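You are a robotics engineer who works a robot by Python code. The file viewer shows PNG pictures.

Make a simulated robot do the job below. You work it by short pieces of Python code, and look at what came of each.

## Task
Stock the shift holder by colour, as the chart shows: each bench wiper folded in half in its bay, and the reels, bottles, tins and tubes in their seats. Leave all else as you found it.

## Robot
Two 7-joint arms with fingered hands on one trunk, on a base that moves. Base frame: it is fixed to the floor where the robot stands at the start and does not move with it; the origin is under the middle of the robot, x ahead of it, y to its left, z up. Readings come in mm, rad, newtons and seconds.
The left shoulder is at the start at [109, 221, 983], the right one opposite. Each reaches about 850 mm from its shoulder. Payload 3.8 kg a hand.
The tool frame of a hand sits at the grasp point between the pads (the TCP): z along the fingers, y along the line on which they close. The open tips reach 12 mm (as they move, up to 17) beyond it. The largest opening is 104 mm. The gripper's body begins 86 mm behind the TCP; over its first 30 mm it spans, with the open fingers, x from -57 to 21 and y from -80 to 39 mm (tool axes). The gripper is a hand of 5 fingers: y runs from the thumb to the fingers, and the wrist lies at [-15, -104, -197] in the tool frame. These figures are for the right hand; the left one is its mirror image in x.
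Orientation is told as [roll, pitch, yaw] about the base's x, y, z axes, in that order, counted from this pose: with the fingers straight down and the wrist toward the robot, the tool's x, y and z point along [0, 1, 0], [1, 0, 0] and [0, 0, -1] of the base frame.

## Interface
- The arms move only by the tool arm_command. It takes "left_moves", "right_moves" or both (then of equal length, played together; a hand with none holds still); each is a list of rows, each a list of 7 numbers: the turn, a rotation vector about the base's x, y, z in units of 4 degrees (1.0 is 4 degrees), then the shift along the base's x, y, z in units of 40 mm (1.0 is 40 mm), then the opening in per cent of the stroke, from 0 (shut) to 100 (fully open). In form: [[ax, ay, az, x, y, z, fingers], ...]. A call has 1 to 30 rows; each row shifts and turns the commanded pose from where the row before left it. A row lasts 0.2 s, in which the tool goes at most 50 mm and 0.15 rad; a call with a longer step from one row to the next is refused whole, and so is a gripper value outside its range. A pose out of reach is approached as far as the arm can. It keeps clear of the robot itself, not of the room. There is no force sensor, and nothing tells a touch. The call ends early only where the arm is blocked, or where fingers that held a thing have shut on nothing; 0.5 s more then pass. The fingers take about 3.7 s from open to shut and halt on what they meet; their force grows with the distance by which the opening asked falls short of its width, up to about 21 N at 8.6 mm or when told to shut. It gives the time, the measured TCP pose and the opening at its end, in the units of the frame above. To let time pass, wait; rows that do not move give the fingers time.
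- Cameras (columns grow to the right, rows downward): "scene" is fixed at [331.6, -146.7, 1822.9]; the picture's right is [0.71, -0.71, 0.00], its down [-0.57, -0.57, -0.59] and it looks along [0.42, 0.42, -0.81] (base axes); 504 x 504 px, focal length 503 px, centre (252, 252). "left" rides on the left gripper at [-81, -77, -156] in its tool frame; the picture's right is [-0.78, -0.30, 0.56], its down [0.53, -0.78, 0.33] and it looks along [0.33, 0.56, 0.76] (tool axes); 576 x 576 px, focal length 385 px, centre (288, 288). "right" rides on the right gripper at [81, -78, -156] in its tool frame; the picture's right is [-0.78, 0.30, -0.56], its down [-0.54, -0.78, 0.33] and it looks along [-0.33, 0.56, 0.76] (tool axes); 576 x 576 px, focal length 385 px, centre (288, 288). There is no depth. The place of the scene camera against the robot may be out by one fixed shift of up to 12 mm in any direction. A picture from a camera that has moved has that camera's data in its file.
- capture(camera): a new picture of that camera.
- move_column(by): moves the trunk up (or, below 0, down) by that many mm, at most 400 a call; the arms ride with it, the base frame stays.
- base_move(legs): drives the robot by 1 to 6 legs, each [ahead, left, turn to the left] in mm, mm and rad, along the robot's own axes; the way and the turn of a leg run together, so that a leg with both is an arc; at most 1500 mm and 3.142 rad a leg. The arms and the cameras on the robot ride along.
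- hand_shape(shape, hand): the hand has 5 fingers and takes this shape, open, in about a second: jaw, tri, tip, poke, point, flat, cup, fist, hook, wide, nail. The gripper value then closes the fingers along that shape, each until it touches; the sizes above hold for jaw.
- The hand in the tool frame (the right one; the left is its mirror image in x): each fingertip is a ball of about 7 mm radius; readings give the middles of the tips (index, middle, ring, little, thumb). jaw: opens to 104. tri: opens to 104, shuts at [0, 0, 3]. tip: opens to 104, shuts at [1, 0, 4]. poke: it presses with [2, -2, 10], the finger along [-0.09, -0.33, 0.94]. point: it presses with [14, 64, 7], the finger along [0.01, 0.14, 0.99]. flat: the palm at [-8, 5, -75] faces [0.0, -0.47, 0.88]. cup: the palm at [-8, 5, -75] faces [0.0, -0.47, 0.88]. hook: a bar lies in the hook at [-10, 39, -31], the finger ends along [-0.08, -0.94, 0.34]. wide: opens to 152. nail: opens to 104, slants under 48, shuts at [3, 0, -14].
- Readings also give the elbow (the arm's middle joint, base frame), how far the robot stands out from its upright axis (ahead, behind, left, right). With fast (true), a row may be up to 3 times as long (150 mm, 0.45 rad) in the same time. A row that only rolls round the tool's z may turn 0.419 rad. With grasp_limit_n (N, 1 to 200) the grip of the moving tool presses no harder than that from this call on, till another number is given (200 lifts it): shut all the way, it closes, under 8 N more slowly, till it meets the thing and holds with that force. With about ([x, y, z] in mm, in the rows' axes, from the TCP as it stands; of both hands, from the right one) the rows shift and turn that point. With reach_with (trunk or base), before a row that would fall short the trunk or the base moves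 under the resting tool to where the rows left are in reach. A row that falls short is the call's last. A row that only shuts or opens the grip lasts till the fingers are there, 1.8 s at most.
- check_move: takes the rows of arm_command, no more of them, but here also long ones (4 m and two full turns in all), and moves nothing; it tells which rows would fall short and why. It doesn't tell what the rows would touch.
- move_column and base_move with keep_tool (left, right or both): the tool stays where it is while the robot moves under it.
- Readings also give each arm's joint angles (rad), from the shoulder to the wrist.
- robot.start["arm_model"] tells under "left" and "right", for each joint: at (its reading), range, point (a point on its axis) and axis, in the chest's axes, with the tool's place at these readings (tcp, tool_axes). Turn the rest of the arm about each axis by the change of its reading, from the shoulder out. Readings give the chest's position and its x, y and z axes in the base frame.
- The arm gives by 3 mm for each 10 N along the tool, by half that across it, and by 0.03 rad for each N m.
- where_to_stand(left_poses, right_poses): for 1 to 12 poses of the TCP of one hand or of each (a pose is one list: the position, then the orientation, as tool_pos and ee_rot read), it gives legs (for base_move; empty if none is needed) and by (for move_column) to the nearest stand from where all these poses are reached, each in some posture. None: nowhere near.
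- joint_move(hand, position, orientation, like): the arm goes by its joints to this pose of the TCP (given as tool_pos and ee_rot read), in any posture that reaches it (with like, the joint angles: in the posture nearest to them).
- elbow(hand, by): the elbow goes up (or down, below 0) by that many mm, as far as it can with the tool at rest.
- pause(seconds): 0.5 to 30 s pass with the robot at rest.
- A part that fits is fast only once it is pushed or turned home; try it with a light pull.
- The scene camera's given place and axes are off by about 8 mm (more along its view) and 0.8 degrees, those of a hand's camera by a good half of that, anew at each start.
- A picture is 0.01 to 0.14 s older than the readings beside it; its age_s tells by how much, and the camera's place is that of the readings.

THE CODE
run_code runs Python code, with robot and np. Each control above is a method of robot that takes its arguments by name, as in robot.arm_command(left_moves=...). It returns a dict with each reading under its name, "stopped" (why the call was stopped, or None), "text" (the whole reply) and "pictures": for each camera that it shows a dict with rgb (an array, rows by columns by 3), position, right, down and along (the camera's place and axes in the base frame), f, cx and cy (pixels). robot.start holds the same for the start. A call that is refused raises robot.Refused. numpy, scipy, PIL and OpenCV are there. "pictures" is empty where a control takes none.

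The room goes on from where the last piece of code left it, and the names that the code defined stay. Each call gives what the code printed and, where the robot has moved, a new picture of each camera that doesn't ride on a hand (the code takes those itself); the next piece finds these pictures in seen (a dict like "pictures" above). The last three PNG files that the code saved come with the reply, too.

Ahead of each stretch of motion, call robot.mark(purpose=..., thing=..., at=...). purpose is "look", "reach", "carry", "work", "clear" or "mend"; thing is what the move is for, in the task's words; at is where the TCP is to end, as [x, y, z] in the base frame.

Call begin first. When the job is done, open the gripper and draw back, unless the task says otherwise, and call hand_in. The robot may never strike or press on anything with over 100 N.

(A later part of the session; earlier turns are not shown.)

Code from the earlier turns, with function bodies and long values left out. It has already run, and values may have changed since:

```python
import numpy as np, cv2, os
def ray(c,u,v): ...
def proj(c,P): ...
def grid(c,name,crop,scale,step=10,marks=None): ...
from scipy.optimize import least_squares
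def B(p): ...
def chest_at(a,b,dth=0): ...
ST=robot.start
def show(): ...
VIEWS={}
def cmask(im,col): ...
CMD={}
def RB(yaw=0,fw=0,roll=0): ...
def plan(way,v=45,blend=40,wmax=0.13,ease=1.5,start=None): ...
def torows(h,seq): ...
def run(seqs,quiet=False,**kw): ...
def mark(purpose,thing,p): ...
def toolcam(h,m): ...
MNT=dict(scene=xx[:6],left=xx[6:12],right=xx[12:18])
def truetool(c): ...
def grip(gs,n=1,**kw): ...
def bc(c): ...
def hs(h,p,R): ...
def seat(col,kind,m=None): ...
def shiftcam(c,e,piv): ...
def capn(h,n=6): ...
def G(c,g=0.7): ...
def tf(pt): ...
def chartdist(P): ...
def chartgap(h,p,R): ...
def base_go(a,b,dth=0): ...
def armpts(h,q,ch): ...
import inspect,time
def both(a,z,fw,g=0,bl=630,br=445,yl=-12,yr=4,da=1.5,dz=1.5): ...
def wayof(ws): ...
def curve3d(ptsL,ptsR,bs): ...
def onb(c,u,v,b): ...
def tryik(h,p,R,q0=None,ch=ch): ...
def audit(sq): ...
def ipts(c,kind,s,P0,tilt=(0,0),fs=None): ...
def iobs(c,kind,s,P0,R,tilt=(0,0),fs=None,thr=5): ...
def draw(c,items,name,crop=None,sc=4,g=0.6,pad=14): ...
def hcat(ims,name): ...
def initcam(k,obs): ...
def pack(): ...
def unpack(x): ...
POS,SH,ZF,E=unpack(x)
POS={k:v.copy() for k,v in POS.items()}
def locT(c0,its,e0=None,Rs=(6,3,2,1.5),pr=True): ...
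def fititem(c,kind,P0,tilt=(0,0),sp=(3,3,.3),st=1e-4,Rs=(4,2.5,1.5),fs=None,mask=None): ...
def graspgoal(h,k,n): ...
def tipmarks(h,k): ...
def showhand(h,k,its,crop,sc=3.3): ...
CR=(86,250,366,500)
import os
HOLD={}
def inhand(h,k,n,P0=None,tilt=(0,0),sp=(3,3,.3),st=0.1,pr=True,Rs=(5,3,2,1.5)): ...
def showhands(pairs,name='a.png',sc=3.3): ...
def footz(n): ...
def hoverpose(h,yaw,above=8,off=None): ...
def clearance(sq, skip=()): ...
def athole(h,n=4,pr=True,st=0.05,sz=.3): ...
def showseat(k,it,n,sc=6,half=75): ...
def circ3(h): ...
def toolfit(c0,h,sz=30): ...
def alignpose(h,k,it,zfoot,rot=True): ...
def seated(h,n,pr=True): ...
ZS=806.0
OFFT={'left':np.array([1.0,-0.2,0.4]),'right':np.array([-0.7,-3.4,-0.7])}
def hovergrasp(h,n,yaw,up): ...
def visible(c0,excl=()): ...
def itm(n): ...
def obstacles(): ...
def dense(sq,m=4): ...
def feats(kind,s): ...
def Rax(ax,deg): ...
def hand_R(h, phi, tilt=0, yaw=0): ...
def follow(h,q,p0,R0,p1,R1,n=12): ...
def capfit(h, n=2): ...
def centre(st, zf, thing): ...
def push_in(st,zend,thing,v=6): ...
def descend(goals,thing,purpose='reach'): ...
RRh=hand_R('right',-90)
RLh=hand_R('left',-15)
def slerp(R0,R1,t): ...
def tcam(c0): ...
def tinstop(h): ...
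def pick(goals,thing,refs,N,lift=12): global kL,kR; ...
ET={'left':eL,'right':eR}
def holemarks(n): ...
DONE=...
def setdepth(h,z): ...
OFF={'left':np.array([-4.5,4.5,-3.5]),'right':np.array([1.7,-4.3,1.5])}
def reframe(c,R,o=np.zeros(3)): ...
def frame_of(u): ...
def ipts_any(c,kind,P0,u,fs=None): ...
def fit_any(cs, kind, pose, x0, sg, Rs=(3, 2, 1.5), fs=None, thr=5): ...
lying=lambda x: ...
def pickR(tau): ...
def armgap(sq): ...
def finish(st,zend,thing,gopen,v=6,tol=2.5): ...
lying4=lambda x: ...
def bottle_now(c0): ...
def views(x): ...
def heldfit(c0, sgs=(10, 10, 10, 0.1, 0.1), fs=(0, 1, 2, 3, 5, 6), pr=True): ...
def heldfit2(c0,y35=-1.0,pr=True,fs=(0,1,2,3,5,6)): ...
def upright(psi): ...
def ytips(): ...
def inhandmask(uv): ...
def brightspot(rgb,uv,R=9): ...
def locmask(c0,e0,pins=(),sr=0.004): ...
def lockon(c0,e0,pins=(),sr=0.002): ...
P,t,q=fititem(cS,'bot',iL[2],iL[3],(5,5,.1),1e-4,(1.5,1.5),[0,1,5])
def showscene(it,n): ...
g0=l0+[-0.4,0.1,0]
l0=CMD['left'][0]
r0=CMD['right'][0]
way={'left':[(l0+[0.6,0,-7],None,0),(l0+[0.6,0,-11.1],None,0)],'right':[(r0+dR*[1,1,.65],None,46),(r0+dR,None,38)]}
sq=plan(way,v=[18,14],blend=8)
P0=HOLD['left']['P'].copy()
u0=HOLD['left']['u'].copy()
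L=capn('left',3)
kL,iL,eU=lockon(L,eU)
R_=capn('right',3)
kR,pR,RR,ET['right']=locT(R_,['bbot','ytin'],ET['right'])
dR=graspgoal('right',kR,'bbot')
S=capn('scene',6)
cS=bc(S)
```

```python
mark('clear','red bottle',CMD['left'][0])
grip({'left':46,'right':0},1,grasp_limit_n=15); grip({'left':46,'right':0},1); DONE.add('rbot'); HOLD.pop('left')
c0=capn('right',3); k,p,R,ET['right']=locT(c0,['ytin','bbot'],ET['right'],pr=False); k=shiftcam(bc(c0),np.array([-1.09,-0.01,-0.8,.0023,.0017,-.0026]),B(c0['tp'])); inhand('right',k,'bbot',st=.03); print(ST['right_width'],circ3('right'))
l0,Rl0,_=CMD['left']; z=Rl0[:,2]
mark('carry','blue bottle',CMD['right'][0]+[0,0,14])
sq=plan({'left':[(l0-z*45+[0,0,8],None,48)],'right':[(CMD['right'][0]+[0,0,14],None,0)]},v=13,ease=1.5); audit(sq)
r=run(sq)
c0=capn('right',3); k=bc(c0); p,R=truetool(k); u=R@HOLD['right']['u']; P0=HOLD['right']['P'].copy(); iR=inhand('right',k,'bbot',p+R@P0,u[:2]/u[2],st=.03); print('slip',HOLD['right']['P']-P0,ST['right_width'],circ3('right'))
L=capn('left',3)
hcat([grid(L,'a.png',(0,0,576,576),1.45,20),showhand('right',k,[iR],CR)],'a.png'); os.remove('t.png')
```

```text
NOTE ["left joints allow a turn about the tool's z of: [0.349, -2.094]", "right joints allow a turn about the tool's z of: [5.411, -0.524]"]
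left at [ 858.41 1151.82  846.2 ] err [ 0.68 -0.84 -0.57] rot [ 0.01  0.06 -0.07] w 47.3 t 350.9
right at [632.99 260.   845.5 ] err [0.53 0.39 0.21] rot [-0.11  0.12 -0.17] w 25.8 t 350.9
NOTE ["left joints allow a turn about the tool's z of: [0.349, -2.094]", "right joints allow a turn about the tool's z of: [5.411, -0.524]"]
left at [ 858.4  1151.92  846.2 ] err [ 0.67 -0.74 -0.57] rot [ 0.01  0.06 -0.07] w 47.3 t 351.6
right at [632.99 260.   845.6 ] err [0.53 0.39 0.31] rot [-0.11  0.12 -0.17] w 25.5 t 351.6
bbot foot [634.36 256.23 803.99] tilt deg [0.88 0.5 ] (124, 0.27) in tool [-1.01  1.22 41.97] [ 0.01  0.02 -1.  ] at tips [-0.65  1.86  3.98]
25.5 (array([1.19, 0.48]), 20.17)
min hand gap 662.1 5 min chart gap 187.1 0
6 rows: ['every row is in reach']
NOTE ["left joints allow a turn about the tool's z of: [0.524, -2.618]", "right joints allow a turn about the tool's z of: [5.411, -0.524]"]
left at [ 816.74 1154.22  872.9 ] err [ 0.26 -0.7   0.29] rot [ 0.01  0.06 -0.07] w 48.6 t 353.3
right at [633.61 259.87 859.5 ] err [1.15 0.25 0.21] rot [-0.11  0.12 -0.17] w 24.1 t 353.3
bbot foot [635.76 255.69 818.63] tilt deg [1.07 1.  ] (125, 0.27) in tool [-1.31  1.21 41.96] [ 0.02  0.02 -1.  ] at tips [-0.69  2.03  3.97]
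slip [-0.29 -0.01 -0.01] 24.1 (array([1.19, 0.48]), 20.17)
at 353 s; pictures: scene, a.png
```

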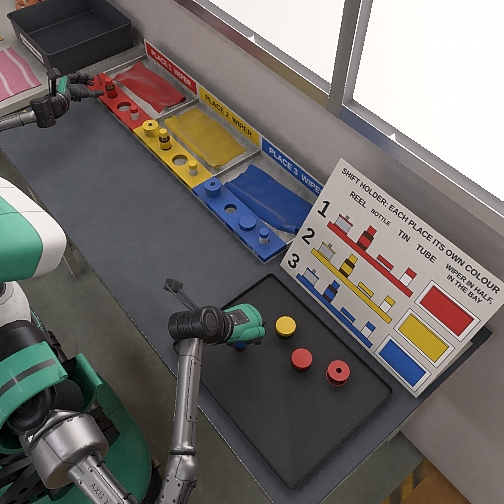

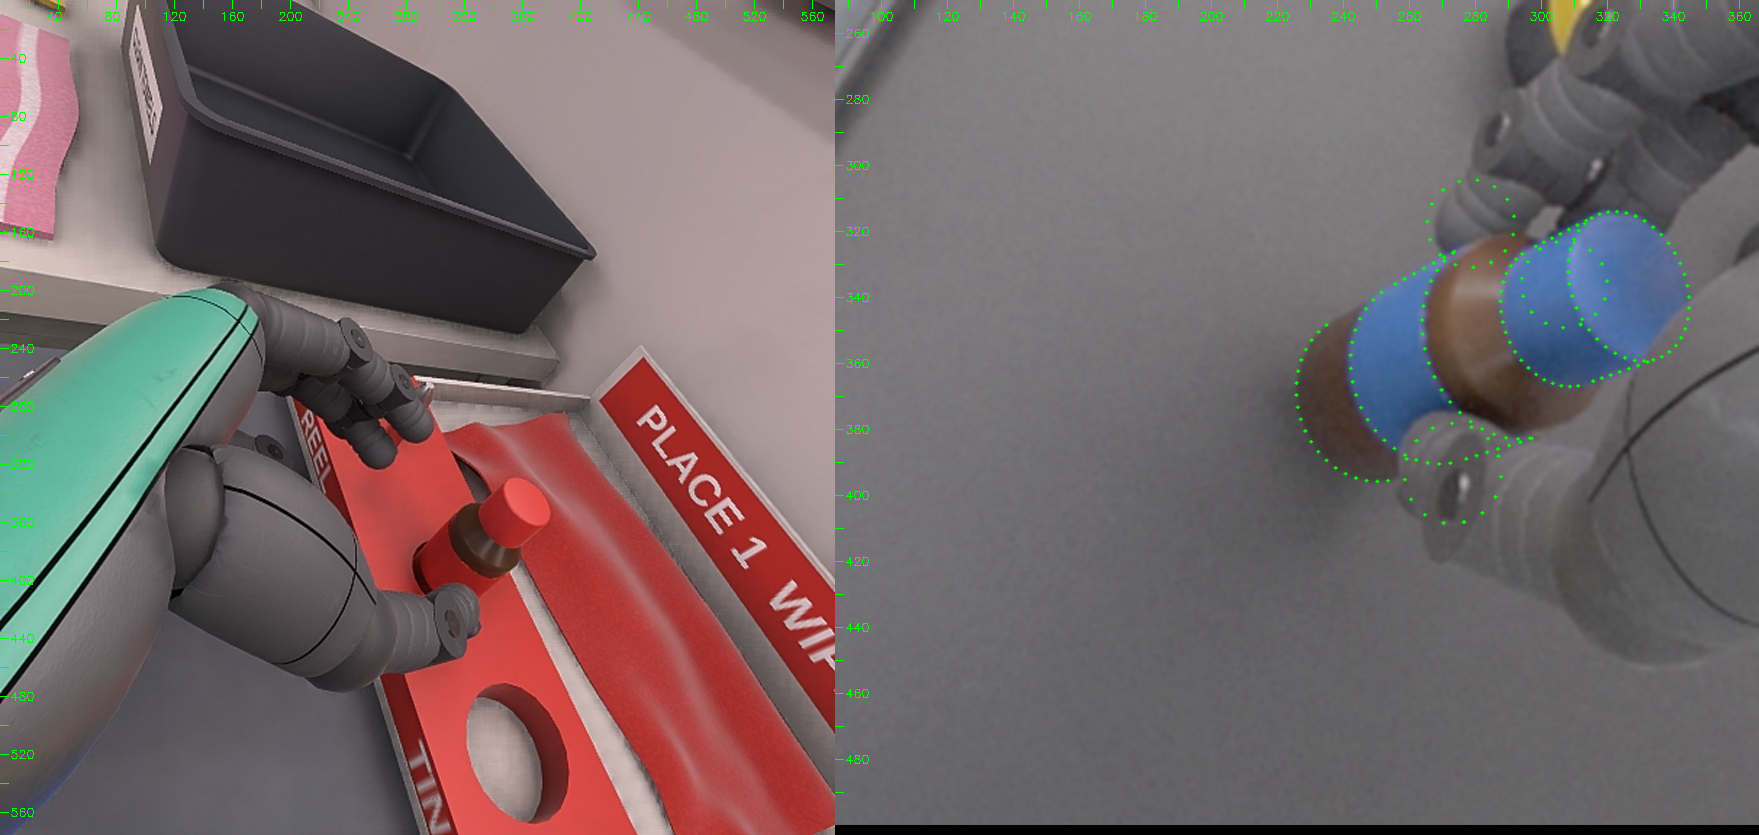

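```python
OFF['right']=np.array([1.4,-4.1,1.8])
pr_,Rr_=hoverpose('right',12,7); l0,R0l,_=CMD['left']; r0=CMD['right'][0]; RW=RB(-10)
way={'left':[(l0+[-35,-8,35],slerp(R0l,RW,.08),52),((730,1010,945),slerp(R0l,RW,.55),58),((715,900,945),slerp(R0l,RW,.92),60),((712,880,945),RW,60)],
     'right':[(r0+[4,8,36],None,0),((735,470,902),RB(5),0),(pr_+[-6,-4,32],Rr_,0),(pr_,Rr_,0)]}
sq=plan(way,v=[18,34,30,13],blend=[22,90,20,0],wmax=0.11,ease=2.5); audit(sq); armgap(sq); clearance(dense({'right':sq['right']}))
print([int((lambda a,r:(a[:,2]-r).min())(*hs('left',p,R))) for p,R,g in sq['left']])
```

```text
min hand gap 201.5 21 min chart gap 149.6 10
22 rows: ['every row is in reach']
arm gap (201, 21, (np.int64(0), np.int64(0)))
clearance {'right': (22.9, 'btin', 72)}
[862, 871, 885, 903, 914, 923, 931, 938, 944, 950, 955, 960, 964, 966, 967, 967, 966, 966, 965, 964, 964, 964]
at 353 s; pictures: scene
```

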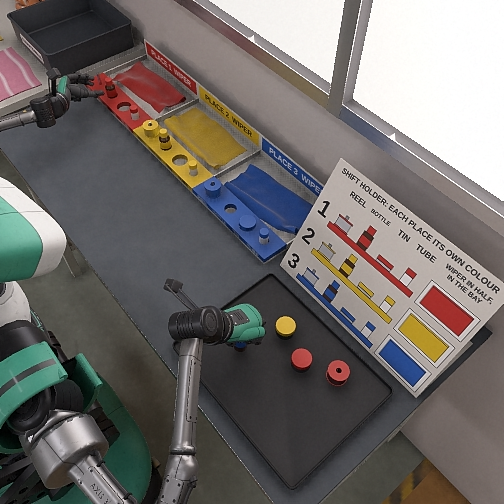

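```python
mark('carry','blue bottle',pr_)
r=run(sq); time.sleep(0.3)
if not r.get('stopped'):
    cr,kR,iR=athole('right'); toolfit(cr,'right'); print(circ3('right'))
    hcat([showseat(kR,iR,'bbot'),grid(cr,'a.png',(0,0,576,576),1.45,20)],'a.png')
show()
```

```text
NOTE ["left joints allow a turn about the tool's z of: [1.92, -2.443]", "right joints allow a turn about the tool's z of: [1.222, -0.524]"]
left at [712.45 879.05 944.8 ] err [ 0.45 -0.95 -0.2 ] rot [-0.38  0.18  0.24] w 61.8 t 358.2
right at [850.56 572.1  869.8 ] err [0.8  0.32 0.36] rot [ 0.13  0.18 -0.15] w 23.8 t 358.2
bbot foot [854.17 566.41 829.  ] tilt deg [-0.21  0.22] (117, 0.29) in tool [-2.34  1.27 42.67] [ 0.02  0.02 -1.  ] at tips [-1.76  1.99  4.68]
right loc (193, 0.2) true-told [ 1.08 -4.29  1.85] slip [-1.03  0.06  0.71] | foot-seat [ 0.81 -1.09  6.7 ]
right foot [-2.41  1.41 43.  ] u [  0.77   1.14 -57.28] tips [-1.88  2.19  3.7 ] (117, 0.3)
(array([-0.73,  0.88]), 18.88)
t 358.2 base [163.25 546.23] 0.15
left [712.45 879.05 944.8 ] [-0.4   0.11 -9.76] w 61.8 q [ 2.25  1.41 -1.44  1.92  1.56 -1.37  0.36] el [ 343. 1046. 1009.]
right [850.56 572.1  869.8 ] [ 1.09 -1.09 11.84] w 23.8 q [ 2.16  0.28 -1.66  1.31 -1.85  1.16 -2.22] el [ 553.  267. 1045.]
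at 358 s; pictures: scene, a.png
```

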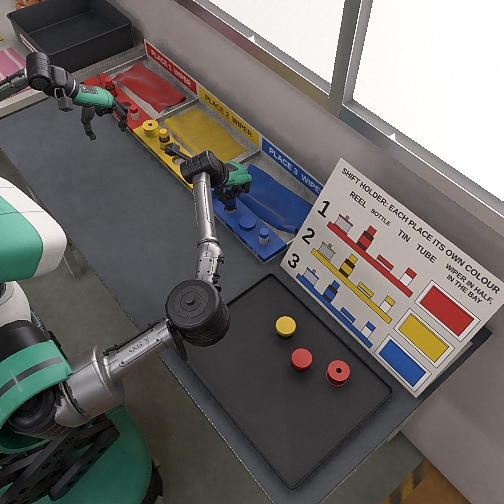

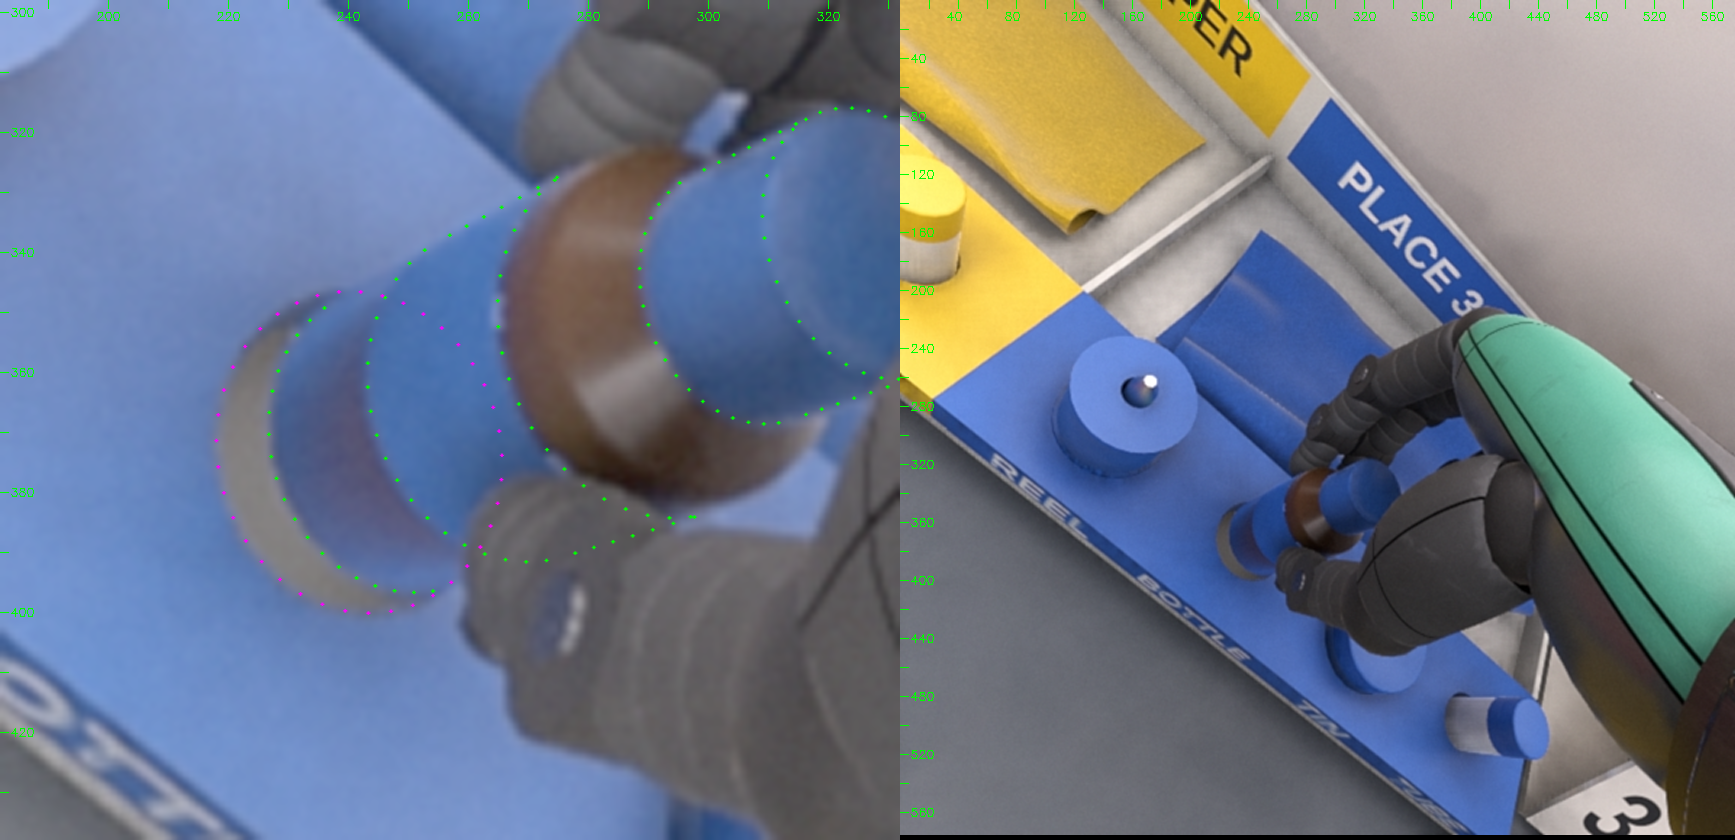

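```python
st=centre({'right':(kR,iR)},824.6,'blue bottle')
hcat([showseat(*st['right'],'bbot')],'a.png')
finish(st,{'right':ZS+0.4},'blue bottle',{'right':45})
```

```text
right foot-seat [ 0.56 -0.94  7.2 ]
NOTE ["right joints allow a turn about the tool's z of: [1.222, -0.524]"]
bbot foot [853.9  567.07 823.71] tilt deg [-0.17  0.25] (116, 0.27) in tool [-2.55  1.35 42.68] [ 0.02  0.02 -1.  ] at tips [-1.86  2.03  4.69]
right loc (187, 0.2) true-told [ 1.3  -4.58  1.98] slip [-0.21  0.08  0.01] | foot-seat [ 0.54 -0.43  1.41]
right foot-seat [ 0.29 -0.27  1.91]
NOTE ["right joints allow a turn about the tool's z of: [1.222, -0.524]"]
right at [849.7  572.61 846.7 ] err [ 0.79 -0.37 -0.02] rot [ 0.13  0.18 -0.15] w 24.3 t 360.6
right top moved in tool [ 1.17 -0.45 -0.26] (77, 0.22)
NOTE ["right joints allow a turn about the tool's z of: [1.222, -0.524]"]
right at [849.67 572.91 846.8 ] err [ 0.76 -0.07  0.08] rot [ 0.13  0.18 -0.15] w 46.7 t 362.3
bbot foot-seat [-0.26 -0.25  1.9 ] tilt [0.21 0.53] (81, 0.25) (175, 0.18)
at 362 s; pictures: scene, a.png, b.png
```

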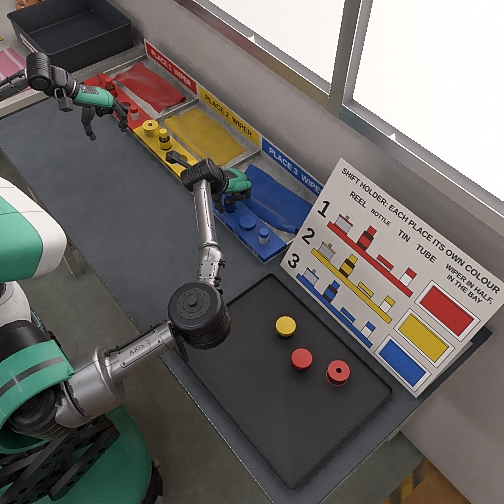

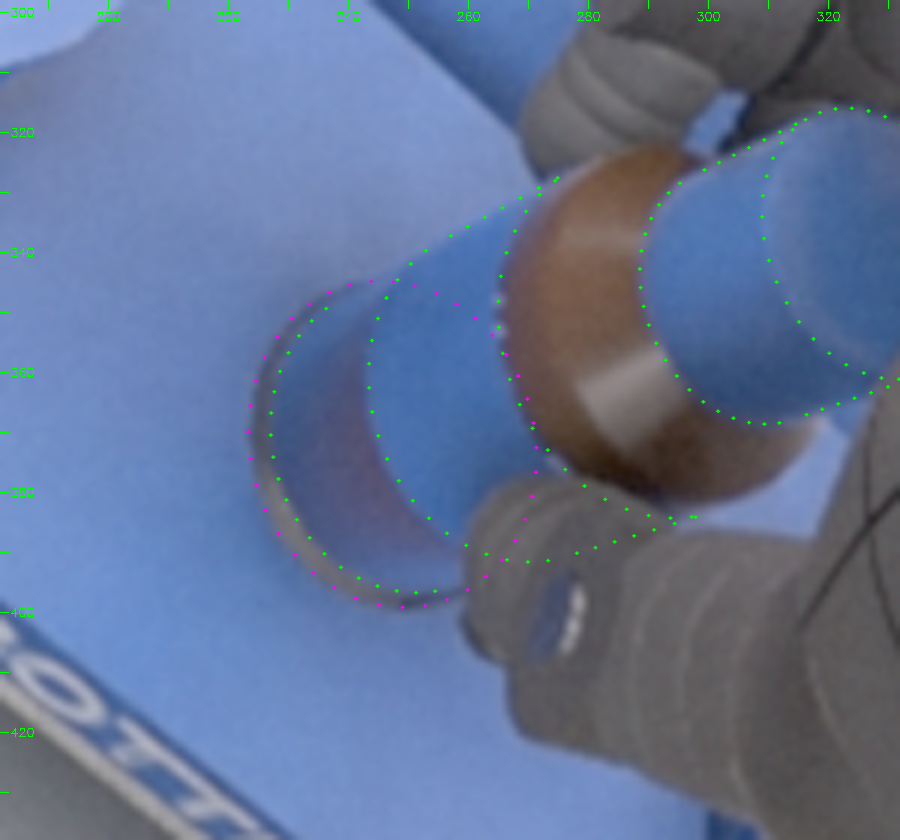

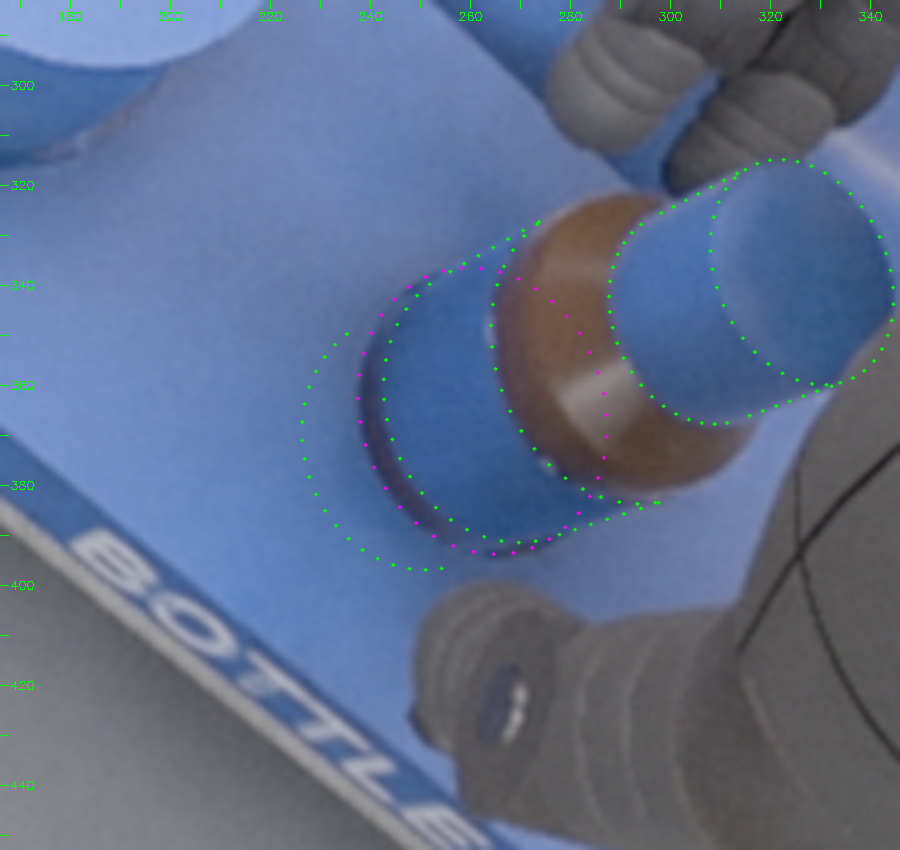

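```python
l0,R0l,_=CMD['left']; r0=CMD['right'][0]
way={'right':[(r0+[0,0,74],None,48),((745,380,935),RB(0),56),((700,125,925),RB(-15),60)],
     'left':[(l0+[0,-10,0],None,60),((722,700,930),RB(-20),60),((734,457,895),RB(-30),60)]}
sq=plan(way,v=[25,46,44],blend=[24,100,0]); audit(sq); armgap(sq); clearance(dense(sq),skip=('bbot',))
for db in (0,-80,-160,-231): print(chartgap('left',np.array([734,457+db,895.]),RB(-30)),chartgap('right',np.array([700,125+db,925.]),RB(-15)))
c2=chest_at(163.25,315)
for n,y,p in [('ytin',-30,np.r_[POS['ytin'],826]),('seat',15,seat('y','tin')+[0,0,12]),('rreel',-42,np.r_[POS['rreel'],825])]: print(n,tryik('left',p,RB(y),None,c2))
print(tryik('right',np.r_[POS['rtin'],826],RB(0),None,c2))
```

```text
min hand gap 160.7 7 min chart gap 119.7 6
15 rows: ['every row is in reach']
arm gap (161, 7, (np.int64(0), np.int64(0)))
clearance {'right': (31.5, 'breel', 0), 'left': (52.1, 'btube', 59)}
(147.4, 8) (165.8, 8)
(124.7, 8) (165.5, 8)
(124.3, 8) (165.2, 8)
(124.1, 8) (175.6, 8)
ytin (array([ 2.03,  0.34, -1.57,  1.7 ,  1.16, -1.18,  0.93]), np.float64(0.0), array([ 556.,  606., 1012.]), 0.74)
seat (array([ 2.04,  1.13, -1.58,  1.25,  1.33, -1.07,  0.43]), np.float64(0.0), array([422., 788., 999.]), 0.93)
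rreel (array([ 2.03, -0.14, -1.58,  1.12,  1.31, -1.04,  0.62]), np.float64(0.0), array([ 556.,  465., 1012.]), 0.26)
(array([ 2.19,  1.07, -1.72,  2.19, -2.02,  1.29, -1.94]), np.float64(0.0), array([ 434., -148., 1022.]), 0.33)
at 362 s; pictures: scene
```

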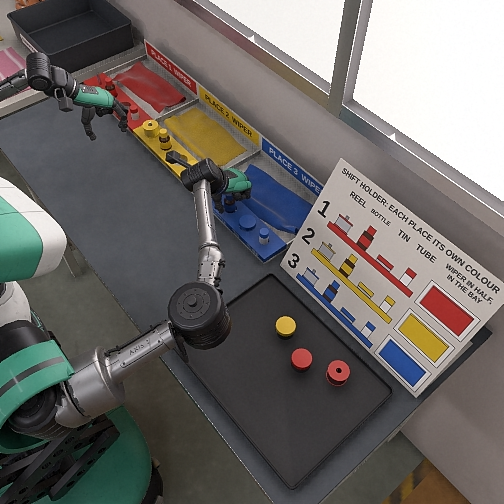

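```python
mark('reach','yellow tin',np.r_[POS['ytin'],895])
r=run(sq)
r=base_go(163.25,315); print(r.get('stopped')); time.sleep(0.3); show()
L=capn('left',3)
def blobinit(c0,its):
    k=bc(c0); piv=B(c0['tp']); obs=[]
    for n in its:
        T=np.r_[POS[n],ZF+SH[n[1:]]['h']]; m=cmask(c0['rgb'],n[0]).astype('u1'); m=cv2.morphologyEx(m,cv2.MORPH_OPEN,np.ones((7,7),'u1'))
        N,lab,stt,cen=cv2.connectedComponentsWithStats(m); u=proj(k,T-[0,0,4 if n[1:]=='tin' else 0]); j=1+np.argmin(np.linalg.norm(cen[1:]-u,axis=1)); obs.append((T-[0,0,4 if n[1:]=='tin' else 0],cen[j]+.5)); print(n,u,cen[j],stt[j,4])
    f=lambda e:np.r_[np.concatenate([proj(shiftcam(k,e,piv),T)-u for T,u in obs]),e[:2]/8,e[2]/2,e[3:]/0.004]
    return least_squares(f,np.zeros(6),x_scale=[1,1,1,.003,.003,.003]).x
e0=blobinit(L,['ytin','rtin']); print(e0)
kL,pL,RL,ET['left']=locT(L,['ytin','rtin','rreel'],e0)
dL=graspgoal('left',kL,'ytin')
draw(kL,[itm(n) for n in ('ytin','rtin','rreel')],'a.png',crop=(180,100,520,480),sc=2.6);
```

```text
NOTE ["left joints allow a turn about the tool's z of: [1.92, -1.92]", "right joints allow a turn about the tool's z of: [2.094, -0.349]"]
right at [700.79 125.4  925.  ] err [0.79 0.4  0.  ] rot [ 0.45  0.12 -0.15] w 61.0 t 365.8
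left at [734.47 455.86 895.3 ] err [ 0.47 -1.14  0.3 ] rot [-0.08  0.31  0.13] w 61.8 t 365.8
base [162.23 305.73] -0.53 {'left': array([732.65, 218.19, 895.3 ]), 'right': array([ 696.47, -112.43,  925.  ])} t 368.0
None
t 368.0 base [162.23 305.73] -0.53
left [732.65 218.19 895.3 ] [ -0.17   0.11 -30.27] w 61.8 q [ 2.22  0.34 -1.58  1.66  1.37 -1.2   0.88] el [ 546.  596. 1063.]
right [ 696.47 -112.43  925.  ] [  0.     0.11 -15.6 ] w 61.0 q [ 2.37  1.52 -1.61  1.95 -1.81  1.44 -2.47] el [ 306. -205. 1000.]
ytin [337.66 374.52] [340.21 381.49] 4316
rtin [441.56 282.68] [445.9  289.48] 5249
[ 4.34 -2.55  0.16 -0.   -0.    0.  ]
left e [ 2.81 -2.32  0.13] [-0.23 -0.13 -0.01] n 254 med 0.17 true [734.35 219.51 894.04] true-told [ 1.7   1.32 -1.26]
ytin [735.59 225.69 803.96] (80, 0.11) move [  0.99   6.35 -67.38]
at 368 s; pictures: scene, a.png
```

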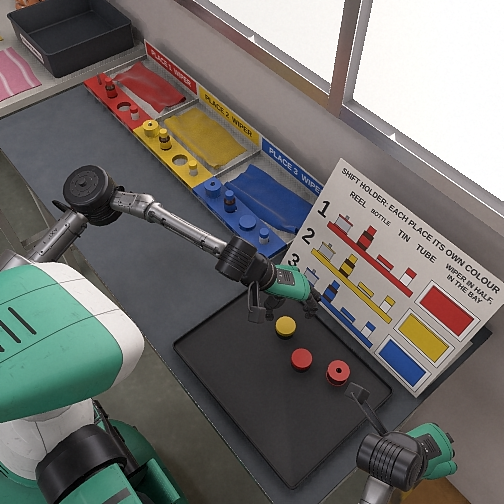

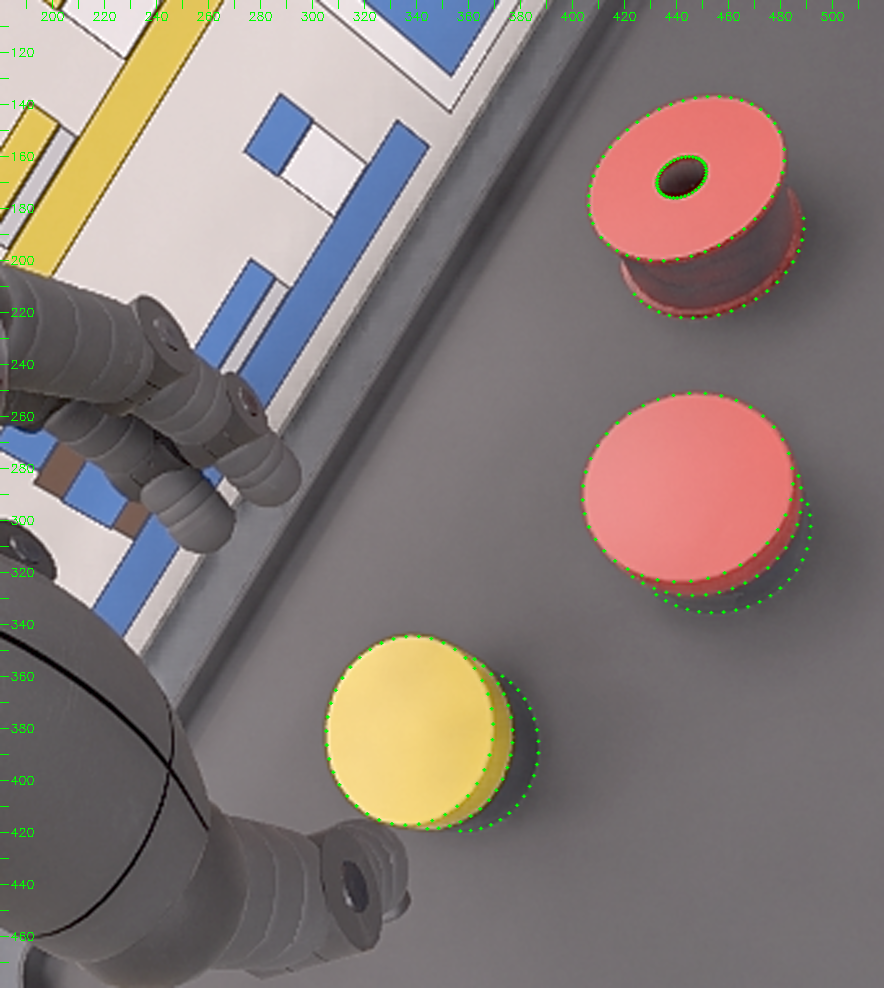

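```python
pick({'left':('ytin',dL)},'yellow tin',{'left':['rtin','rreel']},15)
```

```text
min hand gap 171.9 0 min chart gap 91.3 5
6 rows: ['every row is in reach']
clearance {'left': (41.3, 'rtin', 0)}
NOTE ["left joints allow a turn about the tool's z of: [2.094, -2.094]"]
left at [734.23 225.29 827.5 ] err [ 0.59  0.75 -0.42] rot [-0.1   0.06 -0.11] w 51.5 t 369.7
left e [ 2.85 -1.75 -0.01] [-0.32  0.03  0.01] n 250 med 0.25 true [735.99 226.91 826.01] true-told [ 1.76  1.62 -1.49]
ytin [735.6  225.69 803.95] (71, 0.21) move [-0.62 -1.04  0.64]
NOTE ["left joints allow a turn about the tool's z of: [2.094, -2.094]"]
NOTE ["left joints allow a turn about the tool's z of: [2.094, -2.094]"]
ytin foot [734.85 226.4  803.95] tilt deg [ 0.39 -0.14] (59, 0.21) in tool [-0.72 -0.79 22.46] [-0.01  0.01 -1.  ] at tips [-0.88 -0.69  3.46]
w 35.0 (array([ 2.32, -0.19]), 25.63) [4.5 2.7 3.1]
NOTE ["left joints allow a turn about the tool's z of: [2.094, -2.094]"]
ytin foot [734.23 226.75 816.4 ] tilt deg [ 0.33 -0.52] (61, 0.2) in tool [-0.54 -0.86 22.49] [-0.01  0.01 -1.  ] at tips [-0.8  -0.71  3.49]
slip [ 0.17 -0.08  0.03] w 35.0
at 373 s; pictures: scene, a.png
```

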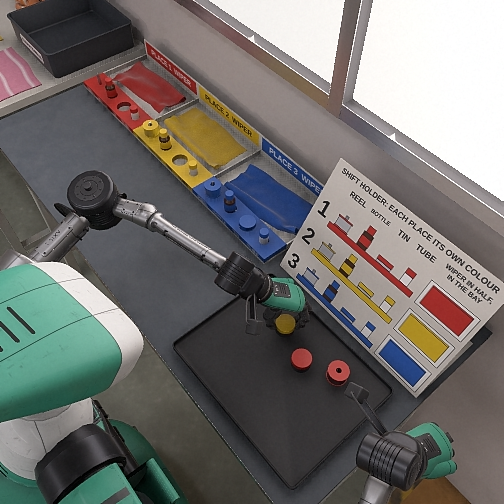

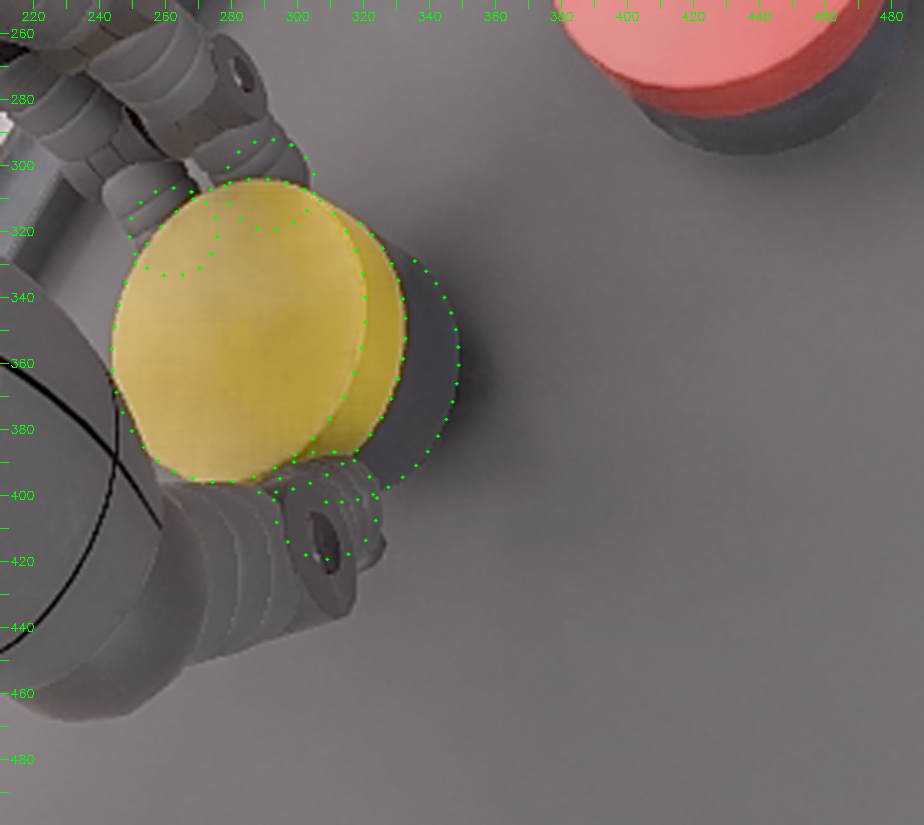

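```python
def camat(h,p,R):
    tc=toolcam(h,MNT[h]); k=dict(tc); k['position']=p+R@tc['position']
    for key in('right','down','along'): k[key]=R@np.array(tc[key])
    return k
pLh=np.array([715.5,575.1,998.6]); pRh=np.array([717.4,497.7,999.1]); kh=camat('left',pLh,RLh); cS=bc(S)
def onx(c,uv,p,R,x):
    o,d=ray(c,*uv); o=R.T@(o-p); d=R.T@d; return (o+d*(x-o[0])/d[0]).round()
print('tips px',proj(kh,pRh+np.array([[-24.9,-4.4,-64.6],[-37.3,-7.2,-70.7]])@RRh.T)*1.5, (proj(cS,pRh+np.array([[-24.9,-4.4,-64.6],[-37.3,-7.2,-70.7]])@RRh.T)-[120,150])*6)
for uv in [(527,640),(555,692),(585,705)]:
    print('R hand in L cam',uv,[onx(kh,np.array(uv)/1.5,pRh,RRh,x) for x in (-27,-36,-45)])
for uv in [(347,205),(295,238)]:
    print('L hand in scene',uv,[onx(cS,np.array(uv)/6+[120,150],pLh,RLh,x) for x in (27,36,45)])
for uv in [(422,485),(440,460)]:
    print('R hand in scene',uv,[onx(cS,np.array(uv)/6+[120,150],pRh,RRh,x) for x in (-27,-36,-45)])
c2=chest_at(162.2,305.7,np.radians(-.53))
for y in (0,-10,-20,-30): print(y,tryik('left',seat('y','tin')+[3,-4,14],RB(y),None,c2),tryik('left',seat('y','tin')+[3,-4,90],RB(y),None,c2)[1:])
```

```text
tips px [[606.99 630.1 ]
 [622.53 657.02]] [[526.19 464.33]
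 [506.96 488.45]]
R hand in L cam (527, 640) [array([-27.,  24., -34.]), array([-36., -12.,  45.]), array([-45., -48., 124.])]
R hand in L cam (555, 692) [array([ -27.,  386., -921.]), array([ -36.,  241., -574.]), array([ -45.,   96., -227.])]
R hand in L cam (585, 705) [array([   -27.,   5485., -14807.]), array([   -36.,   3799., -10266.]), array([  -45.,  2114., -5725.])]
L hand in scene (347, 205) [array([ 27.,  23., -26.]), array([ 36.,  31., -35.]), array([ 45.,  38., -44.])]
L hand in scene (295, 238) [array([ 27.,  -6., -18.]), array([ 36.,   1., -27.]), array([ 45.,   9., -36.])]
R hand in scene (422, 485) [array([-27.,  73.,   4.]), array([-36.,  50., -12.]), array([-45.,  27., -28.])]
R hand in scene (440, 460) [array([-27.,  43., -11.]), array([-36.,  21., -27.]), array([-45.,  -1., -42.])]
0 (array([ 2.02,  1.13, -1.56,  1.12,  1.56, -1.03,  0.  ]), np.float64(0.0), array([426., 776., 998.]), 0.94) (np.float64(0.0), array([ 438.,  766., 1021.]), 0.81)
-10 (array([ 1.97,  1.1 , -1.46,  1.03,  1.68, -1.07, -0.27]), np.float64(0.0), array([434., 771., 993.]), 0.93) (np.float64(0.0), array([ 447.,  760., 1018.]), 0.77)
-20 (array([ 1.92,  1.04, -1.36,  0.9 ,  1.76, -1.16, -0.54]), np.float64(0.0), array([447., 762., 988.]), 0.85) (np.float64(0.0), array([ 461.,  749., 1017.]), 0.69)
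-30 (array([ 1.89,  0.96, -1.27,  0.72,  1.8 , -1.27, -0.8 ]), np.float64(0.0), array([467., 746., 986.]), 0.68) (np.float64(0.0), array([ 483.,  727., 1023.]), 0.52)
at 373 s; pictures: none, as the robot has not moved
```

```python
def clearance(sq,skip=()):
    out={}
    for h,s in sq.items():
        best=(1e9,)
        for i,(p,R,g) in enumerate(s):
            p=p+OFF[h]; bs=[]
            if h in HOLD:
                n=HOLD[h]['n']; r=max(SH[n[1:]]['rc'],SH[n[1:]].get('rb',0)); f=p+R@HOLD[h]['P']; bs.append((f,r,f[2])); gg=max(r*2,g*1.04)
            else: gg=g*1.04
            m=-1 if h=='left' else 1
            for x,y,z,rr in [(9,gg/2+7,4,7),(-9,gg/2+7,4,7),(0,-gg/2-8,3,8),(0,gg/2+22,-20,16),(0,-gg/2-22,-18,12),(0,-gg/2-25,-45,16),(-25,-7,-55,8),(-36,-8,-62,8),(-28,23,-35,9),(-46,20,-37,10),(-42,5,-42,9),(-27,3,-36,9)]:
                c=p+R@np.array([m*x,y,z]); bs.append((c,rr,c[2]-rr))
            for n,(xy,zt,r) in obstacles().items():
                if n in skip or any(n==v['n'] for v in HOLD.values()): continue
                for j,(c,rr,zb) in enumerate(bs):
                    d=max(np.linalg.norm(c[:2]-xy)-rr-r,zb-zt)
                    if d<best[0]: best=(round(float(d),1),n,i,j)
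        out[h]=best
    print('clearance',out)
OFF['left']=np.array([-2.5,4.0,-3.0])
for y in (0,-15,-22,-28):
    pl,Rl=hoverpose('left',y,7); print(y,end=' '); clearance({'left':[(pl-[0,0,18.5],Rl,55)]})
pl,Rl=hoverpose('left',-22,7); l0=CMD['left'][0]
way={'left':[(l0+[-2,12,40],None,0),((748,560,895),RB(-26),0),((780,775,900),Rl,0),(pl+[0,0,42],Rl,0),(pl,Rl,0)]}
sq=plan(way,v=[18,36,34,24,13],blend=[24,60,50,20,0],ease=2.5); audit(sq); clearance(dense(sq))
print(robot.check_move(left_moves=torows('left',sq['left'][2::3]+[sq['left'][-1],(pl+[4,4,-20],Rl,0)]))['text'].split('\n')[0])
```

```text
0 clearance {'left': (1.1, 'ybot', 0, 11)}
-15 clearance {'left': (7.8, 'ybot', 0, 8)}
-22 clearance {'left': (7.9, 'ybot', 0, 8)}
-28 clearance {'left': (9.8, 'ybot', 0, 8)}
min hand gap 189.1 1 min chart gap 99.0 0
26 rows: ['every row is in reach']
clearance {'left': (12.4, 'ybot', 97, 11)}
every row is in reach
at 373 s; pictures: scene
```

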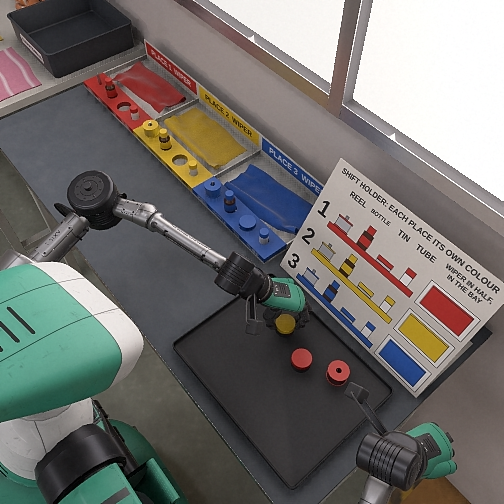

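```python
mark('carry','yellow tin',pl)
r=run(sq); time.sleep(0.3)
if not r.get('stopped'):
    cl,kL,iL=athole('left',st=0.03,sz=.4); toolfit(cl,'left'); print(circ3('left'))
    hcat([showseat(kL,iL,'ytin',5.5,80),grid(cl,'a.png',(0,0,576,576),1.45,20)],'a.png')
    S=capn('scene',3); grid(G(S,.7),'c.png',(120,100,220,190),9)
```

```text
NOTE ["left joints allow a turn about the tool's z of: [0.175, -2.094]"]
left at [857.87 790.73 854.3 ] err [ 0.44  0.8  -0.48] rot [0.1  0.04 0.15] w 34.8 t 378.3
ytin foot [854.17 793.71 829.09] tilt deg [-0.11 -0.52] (63, 0.26) in tool [-0.4  -0.78 22.49] [-0.03  0.01 -1.  ] at tips [-0.91 -0.6   3.5 ]
left loc (152, 0.2) true-told [-2.84  3.5  -2.72] slip [0.15 0.08 0.  ] | foot-seat [0.18 0.31 6.79]
left foot [-0.34 -0.77 22.54] u [ -1.64   0.56 -57.27] tips [-0.88 -0.59  3.7 ] (63, 0.24)
(array([ 2.32, -0.19]), 25.63)
at 378 s; pictures: scene, a.png, c.png
```

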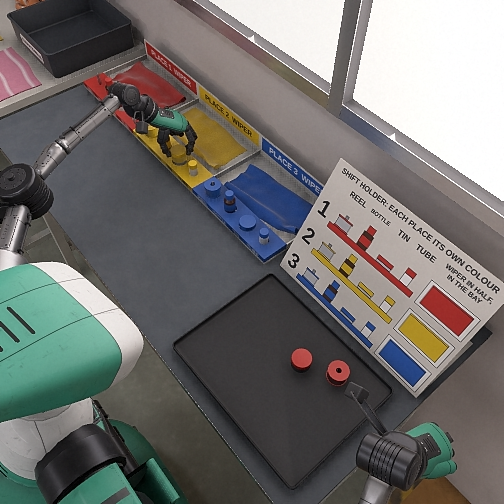

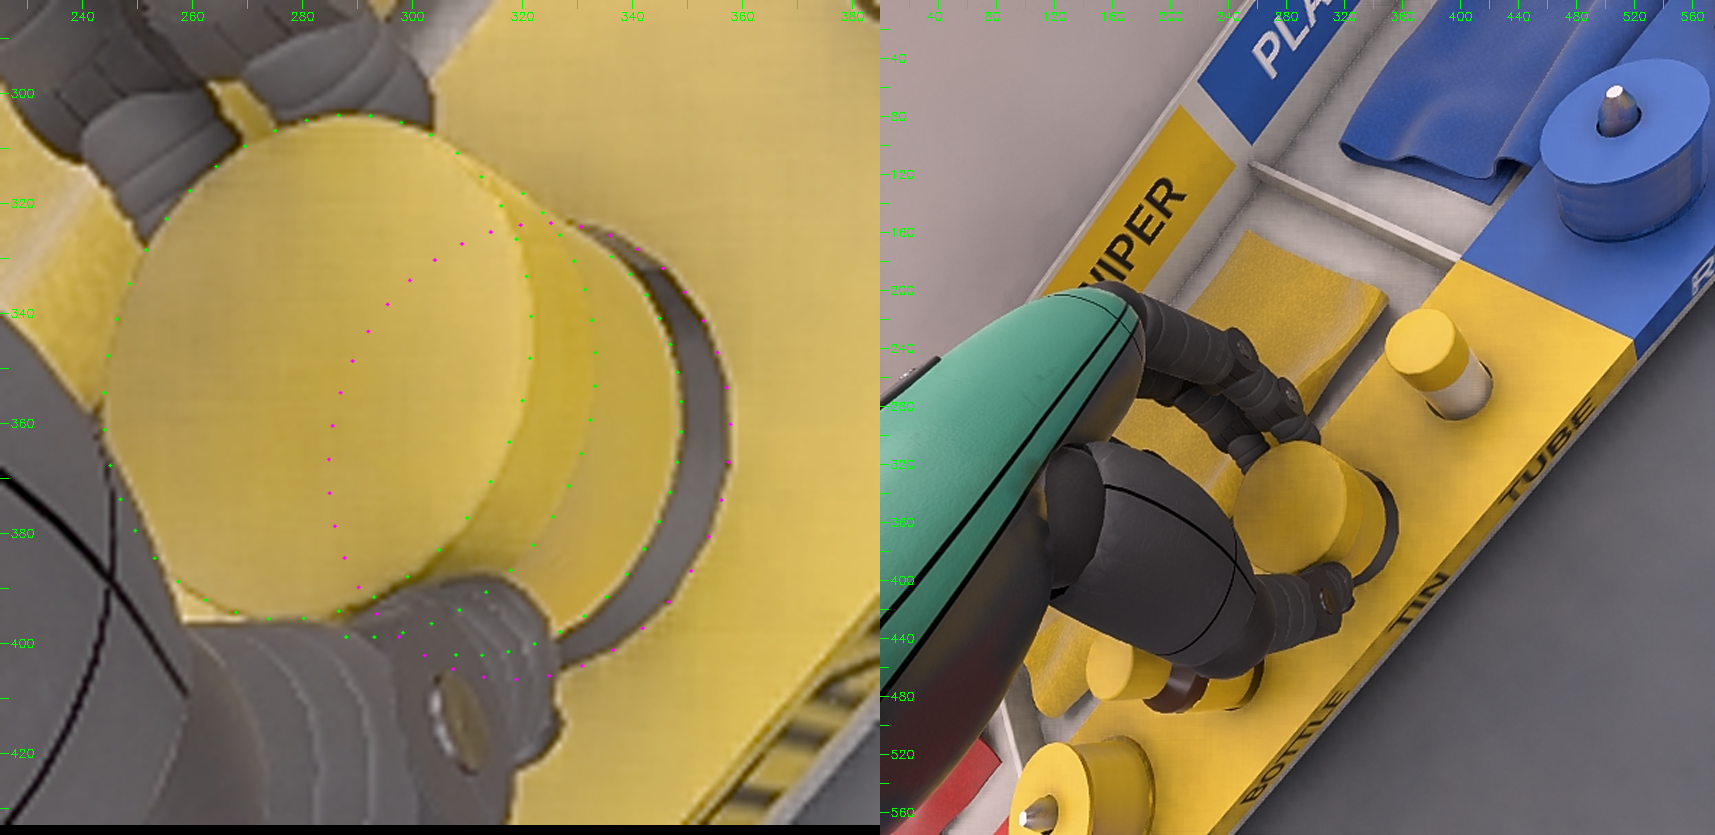

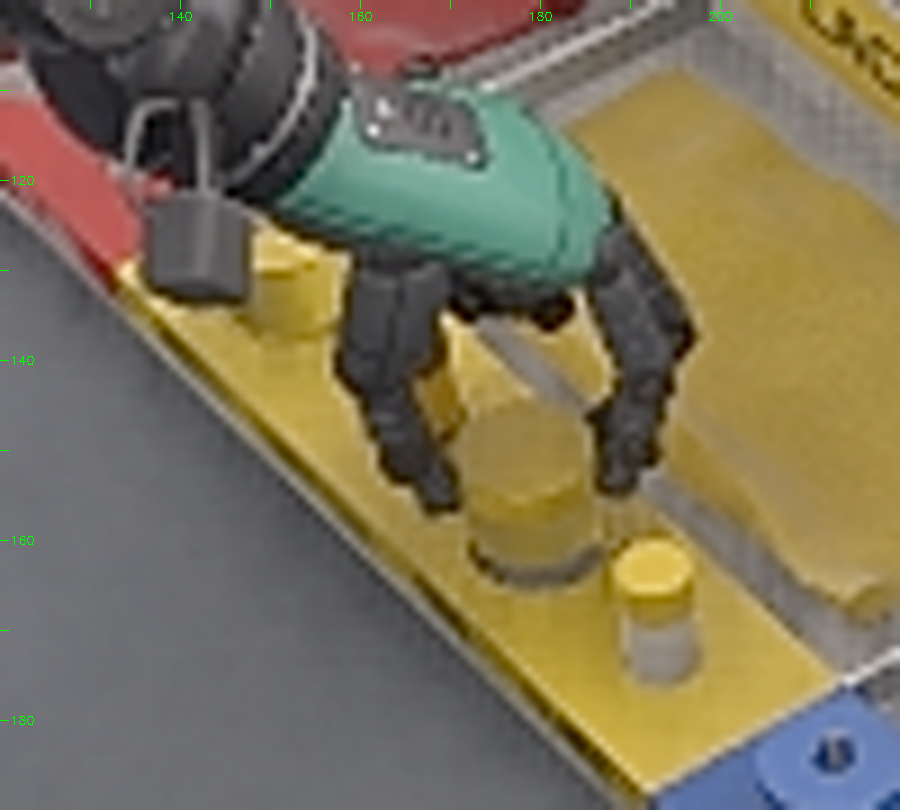

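```python
VIEWS['LY']=cl
finish({'left':(kL,iL)},{'left':tinstop('left')},'yellow tin',{'left':54},v=5)
```

```text
left foot-seat [-0.07  0.21  7.22]
NOTE ["left joints allow a turn about the tool's z of: [0.175, -2.094]"]
left at [857.68 790.71 836.8 ] err [ 0.16  0.98 -0.07] rot [ 0.06 -0.07  0.15] w 33.8 t 380.0
left top moved in tool [0.42 0.07 0.51] (50, 0.3)
NOTE ["left joints allow a turn about the tool's z of: [0.175, -2.094]"]
left at [857.7  790.51 837.  ] err [0.18 0.79 0.13] rot [ 0.06 -0.07  0.03] w 55.9 t 381.7
ytin foot-seat [0.86 0.58 0.77] tilt [-0.27 -0.05] (53, 0.21) (143, 0.3)
at 382 s; pictures: scene, b.png
```

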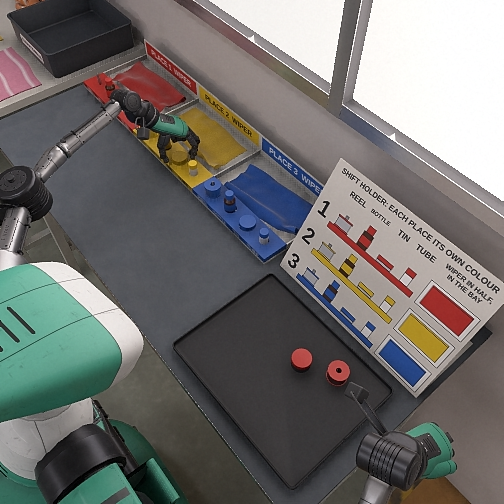

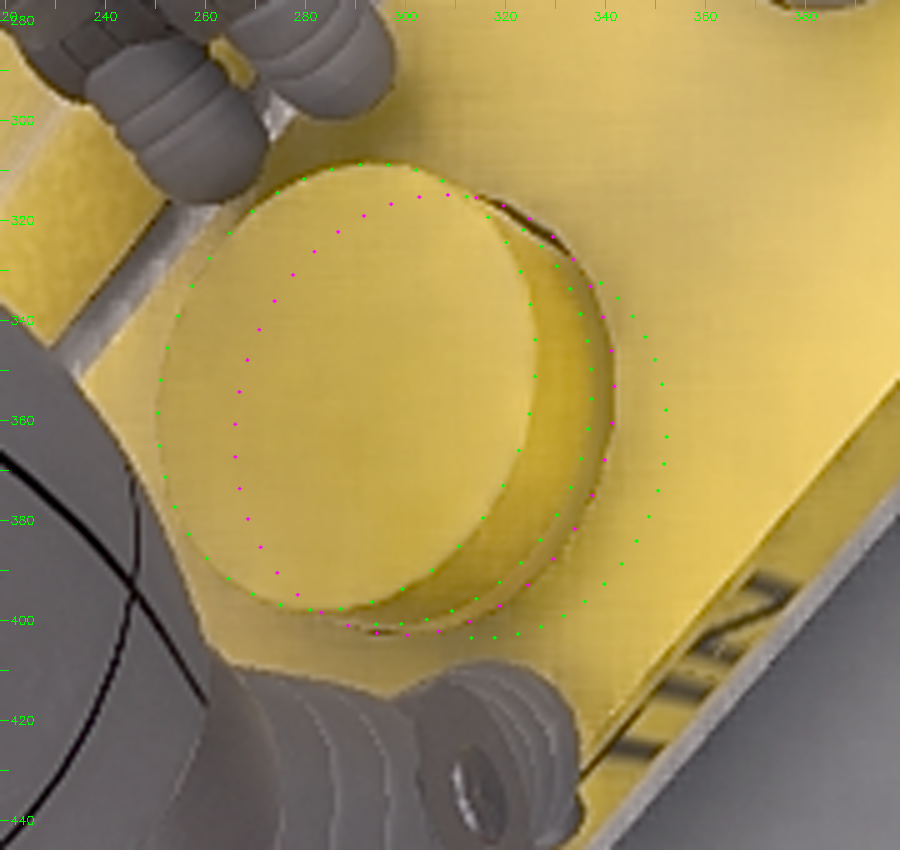

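```python
from PIL import Image
c=robot.capture(camera='scene'); 
pic=c['pictures']['scene'] if 'pictures' in c else c
Image.fromarray(pic['rgb']).resize((1008,1008),Image.LANCZOS).save('s.png')
print(ET,OFF,OFFT)
for k_ in 'ryb':
    print(k_,[ (x,seat(k_,x)) for x in ['reel','bot','tin','tube']])
```

```text
{'left': array([ 2.91, -1.81,  0.07, -0.  ,  0.  ,  0.  ]), 'right': array([-2.6 ,  0.07, -1.16,  0.01, -0.01, -0.  ])} {'left': array([-2.5,  4. , -3. ]), 'right': array([ 1.4, -4.1,  1.8])} {'left': array([ 0.8, -0.3,  0.8]), 'right': array([-0.6, -3. ,  0. ])}
r [('reel', array([ 855.21, 1227.3 ,  822.3 ])), ('bot', array([ 855.01, 1155.3 ,  822.3 ])), ('tin', array([ 854.82, 1087.3 ,  822.3 ])), ('tube', array([ 854.63, 1022.3 ,  822.3 ]))]
y [('reel', array([854.38, 933.4 , 822.3 ])), ('bot', array([854.18, 861.4 , 822.3 ])), ('tin', array([853.99, 793.4 , 822.3 ])), ('tube', array([853.81, 728.4 , 822.3 ]))]
b [('reel', array([853.56, 639.5 , 822.3 ])), ('bot', array([853.36, 567.5 , 822.3 ])), ('tin', array([853.17, 499.5 , 822.3 ])), ('tube', array([852.99, 434.5 , 822.3 ]))]
at 382 s; pictures: s.png
```

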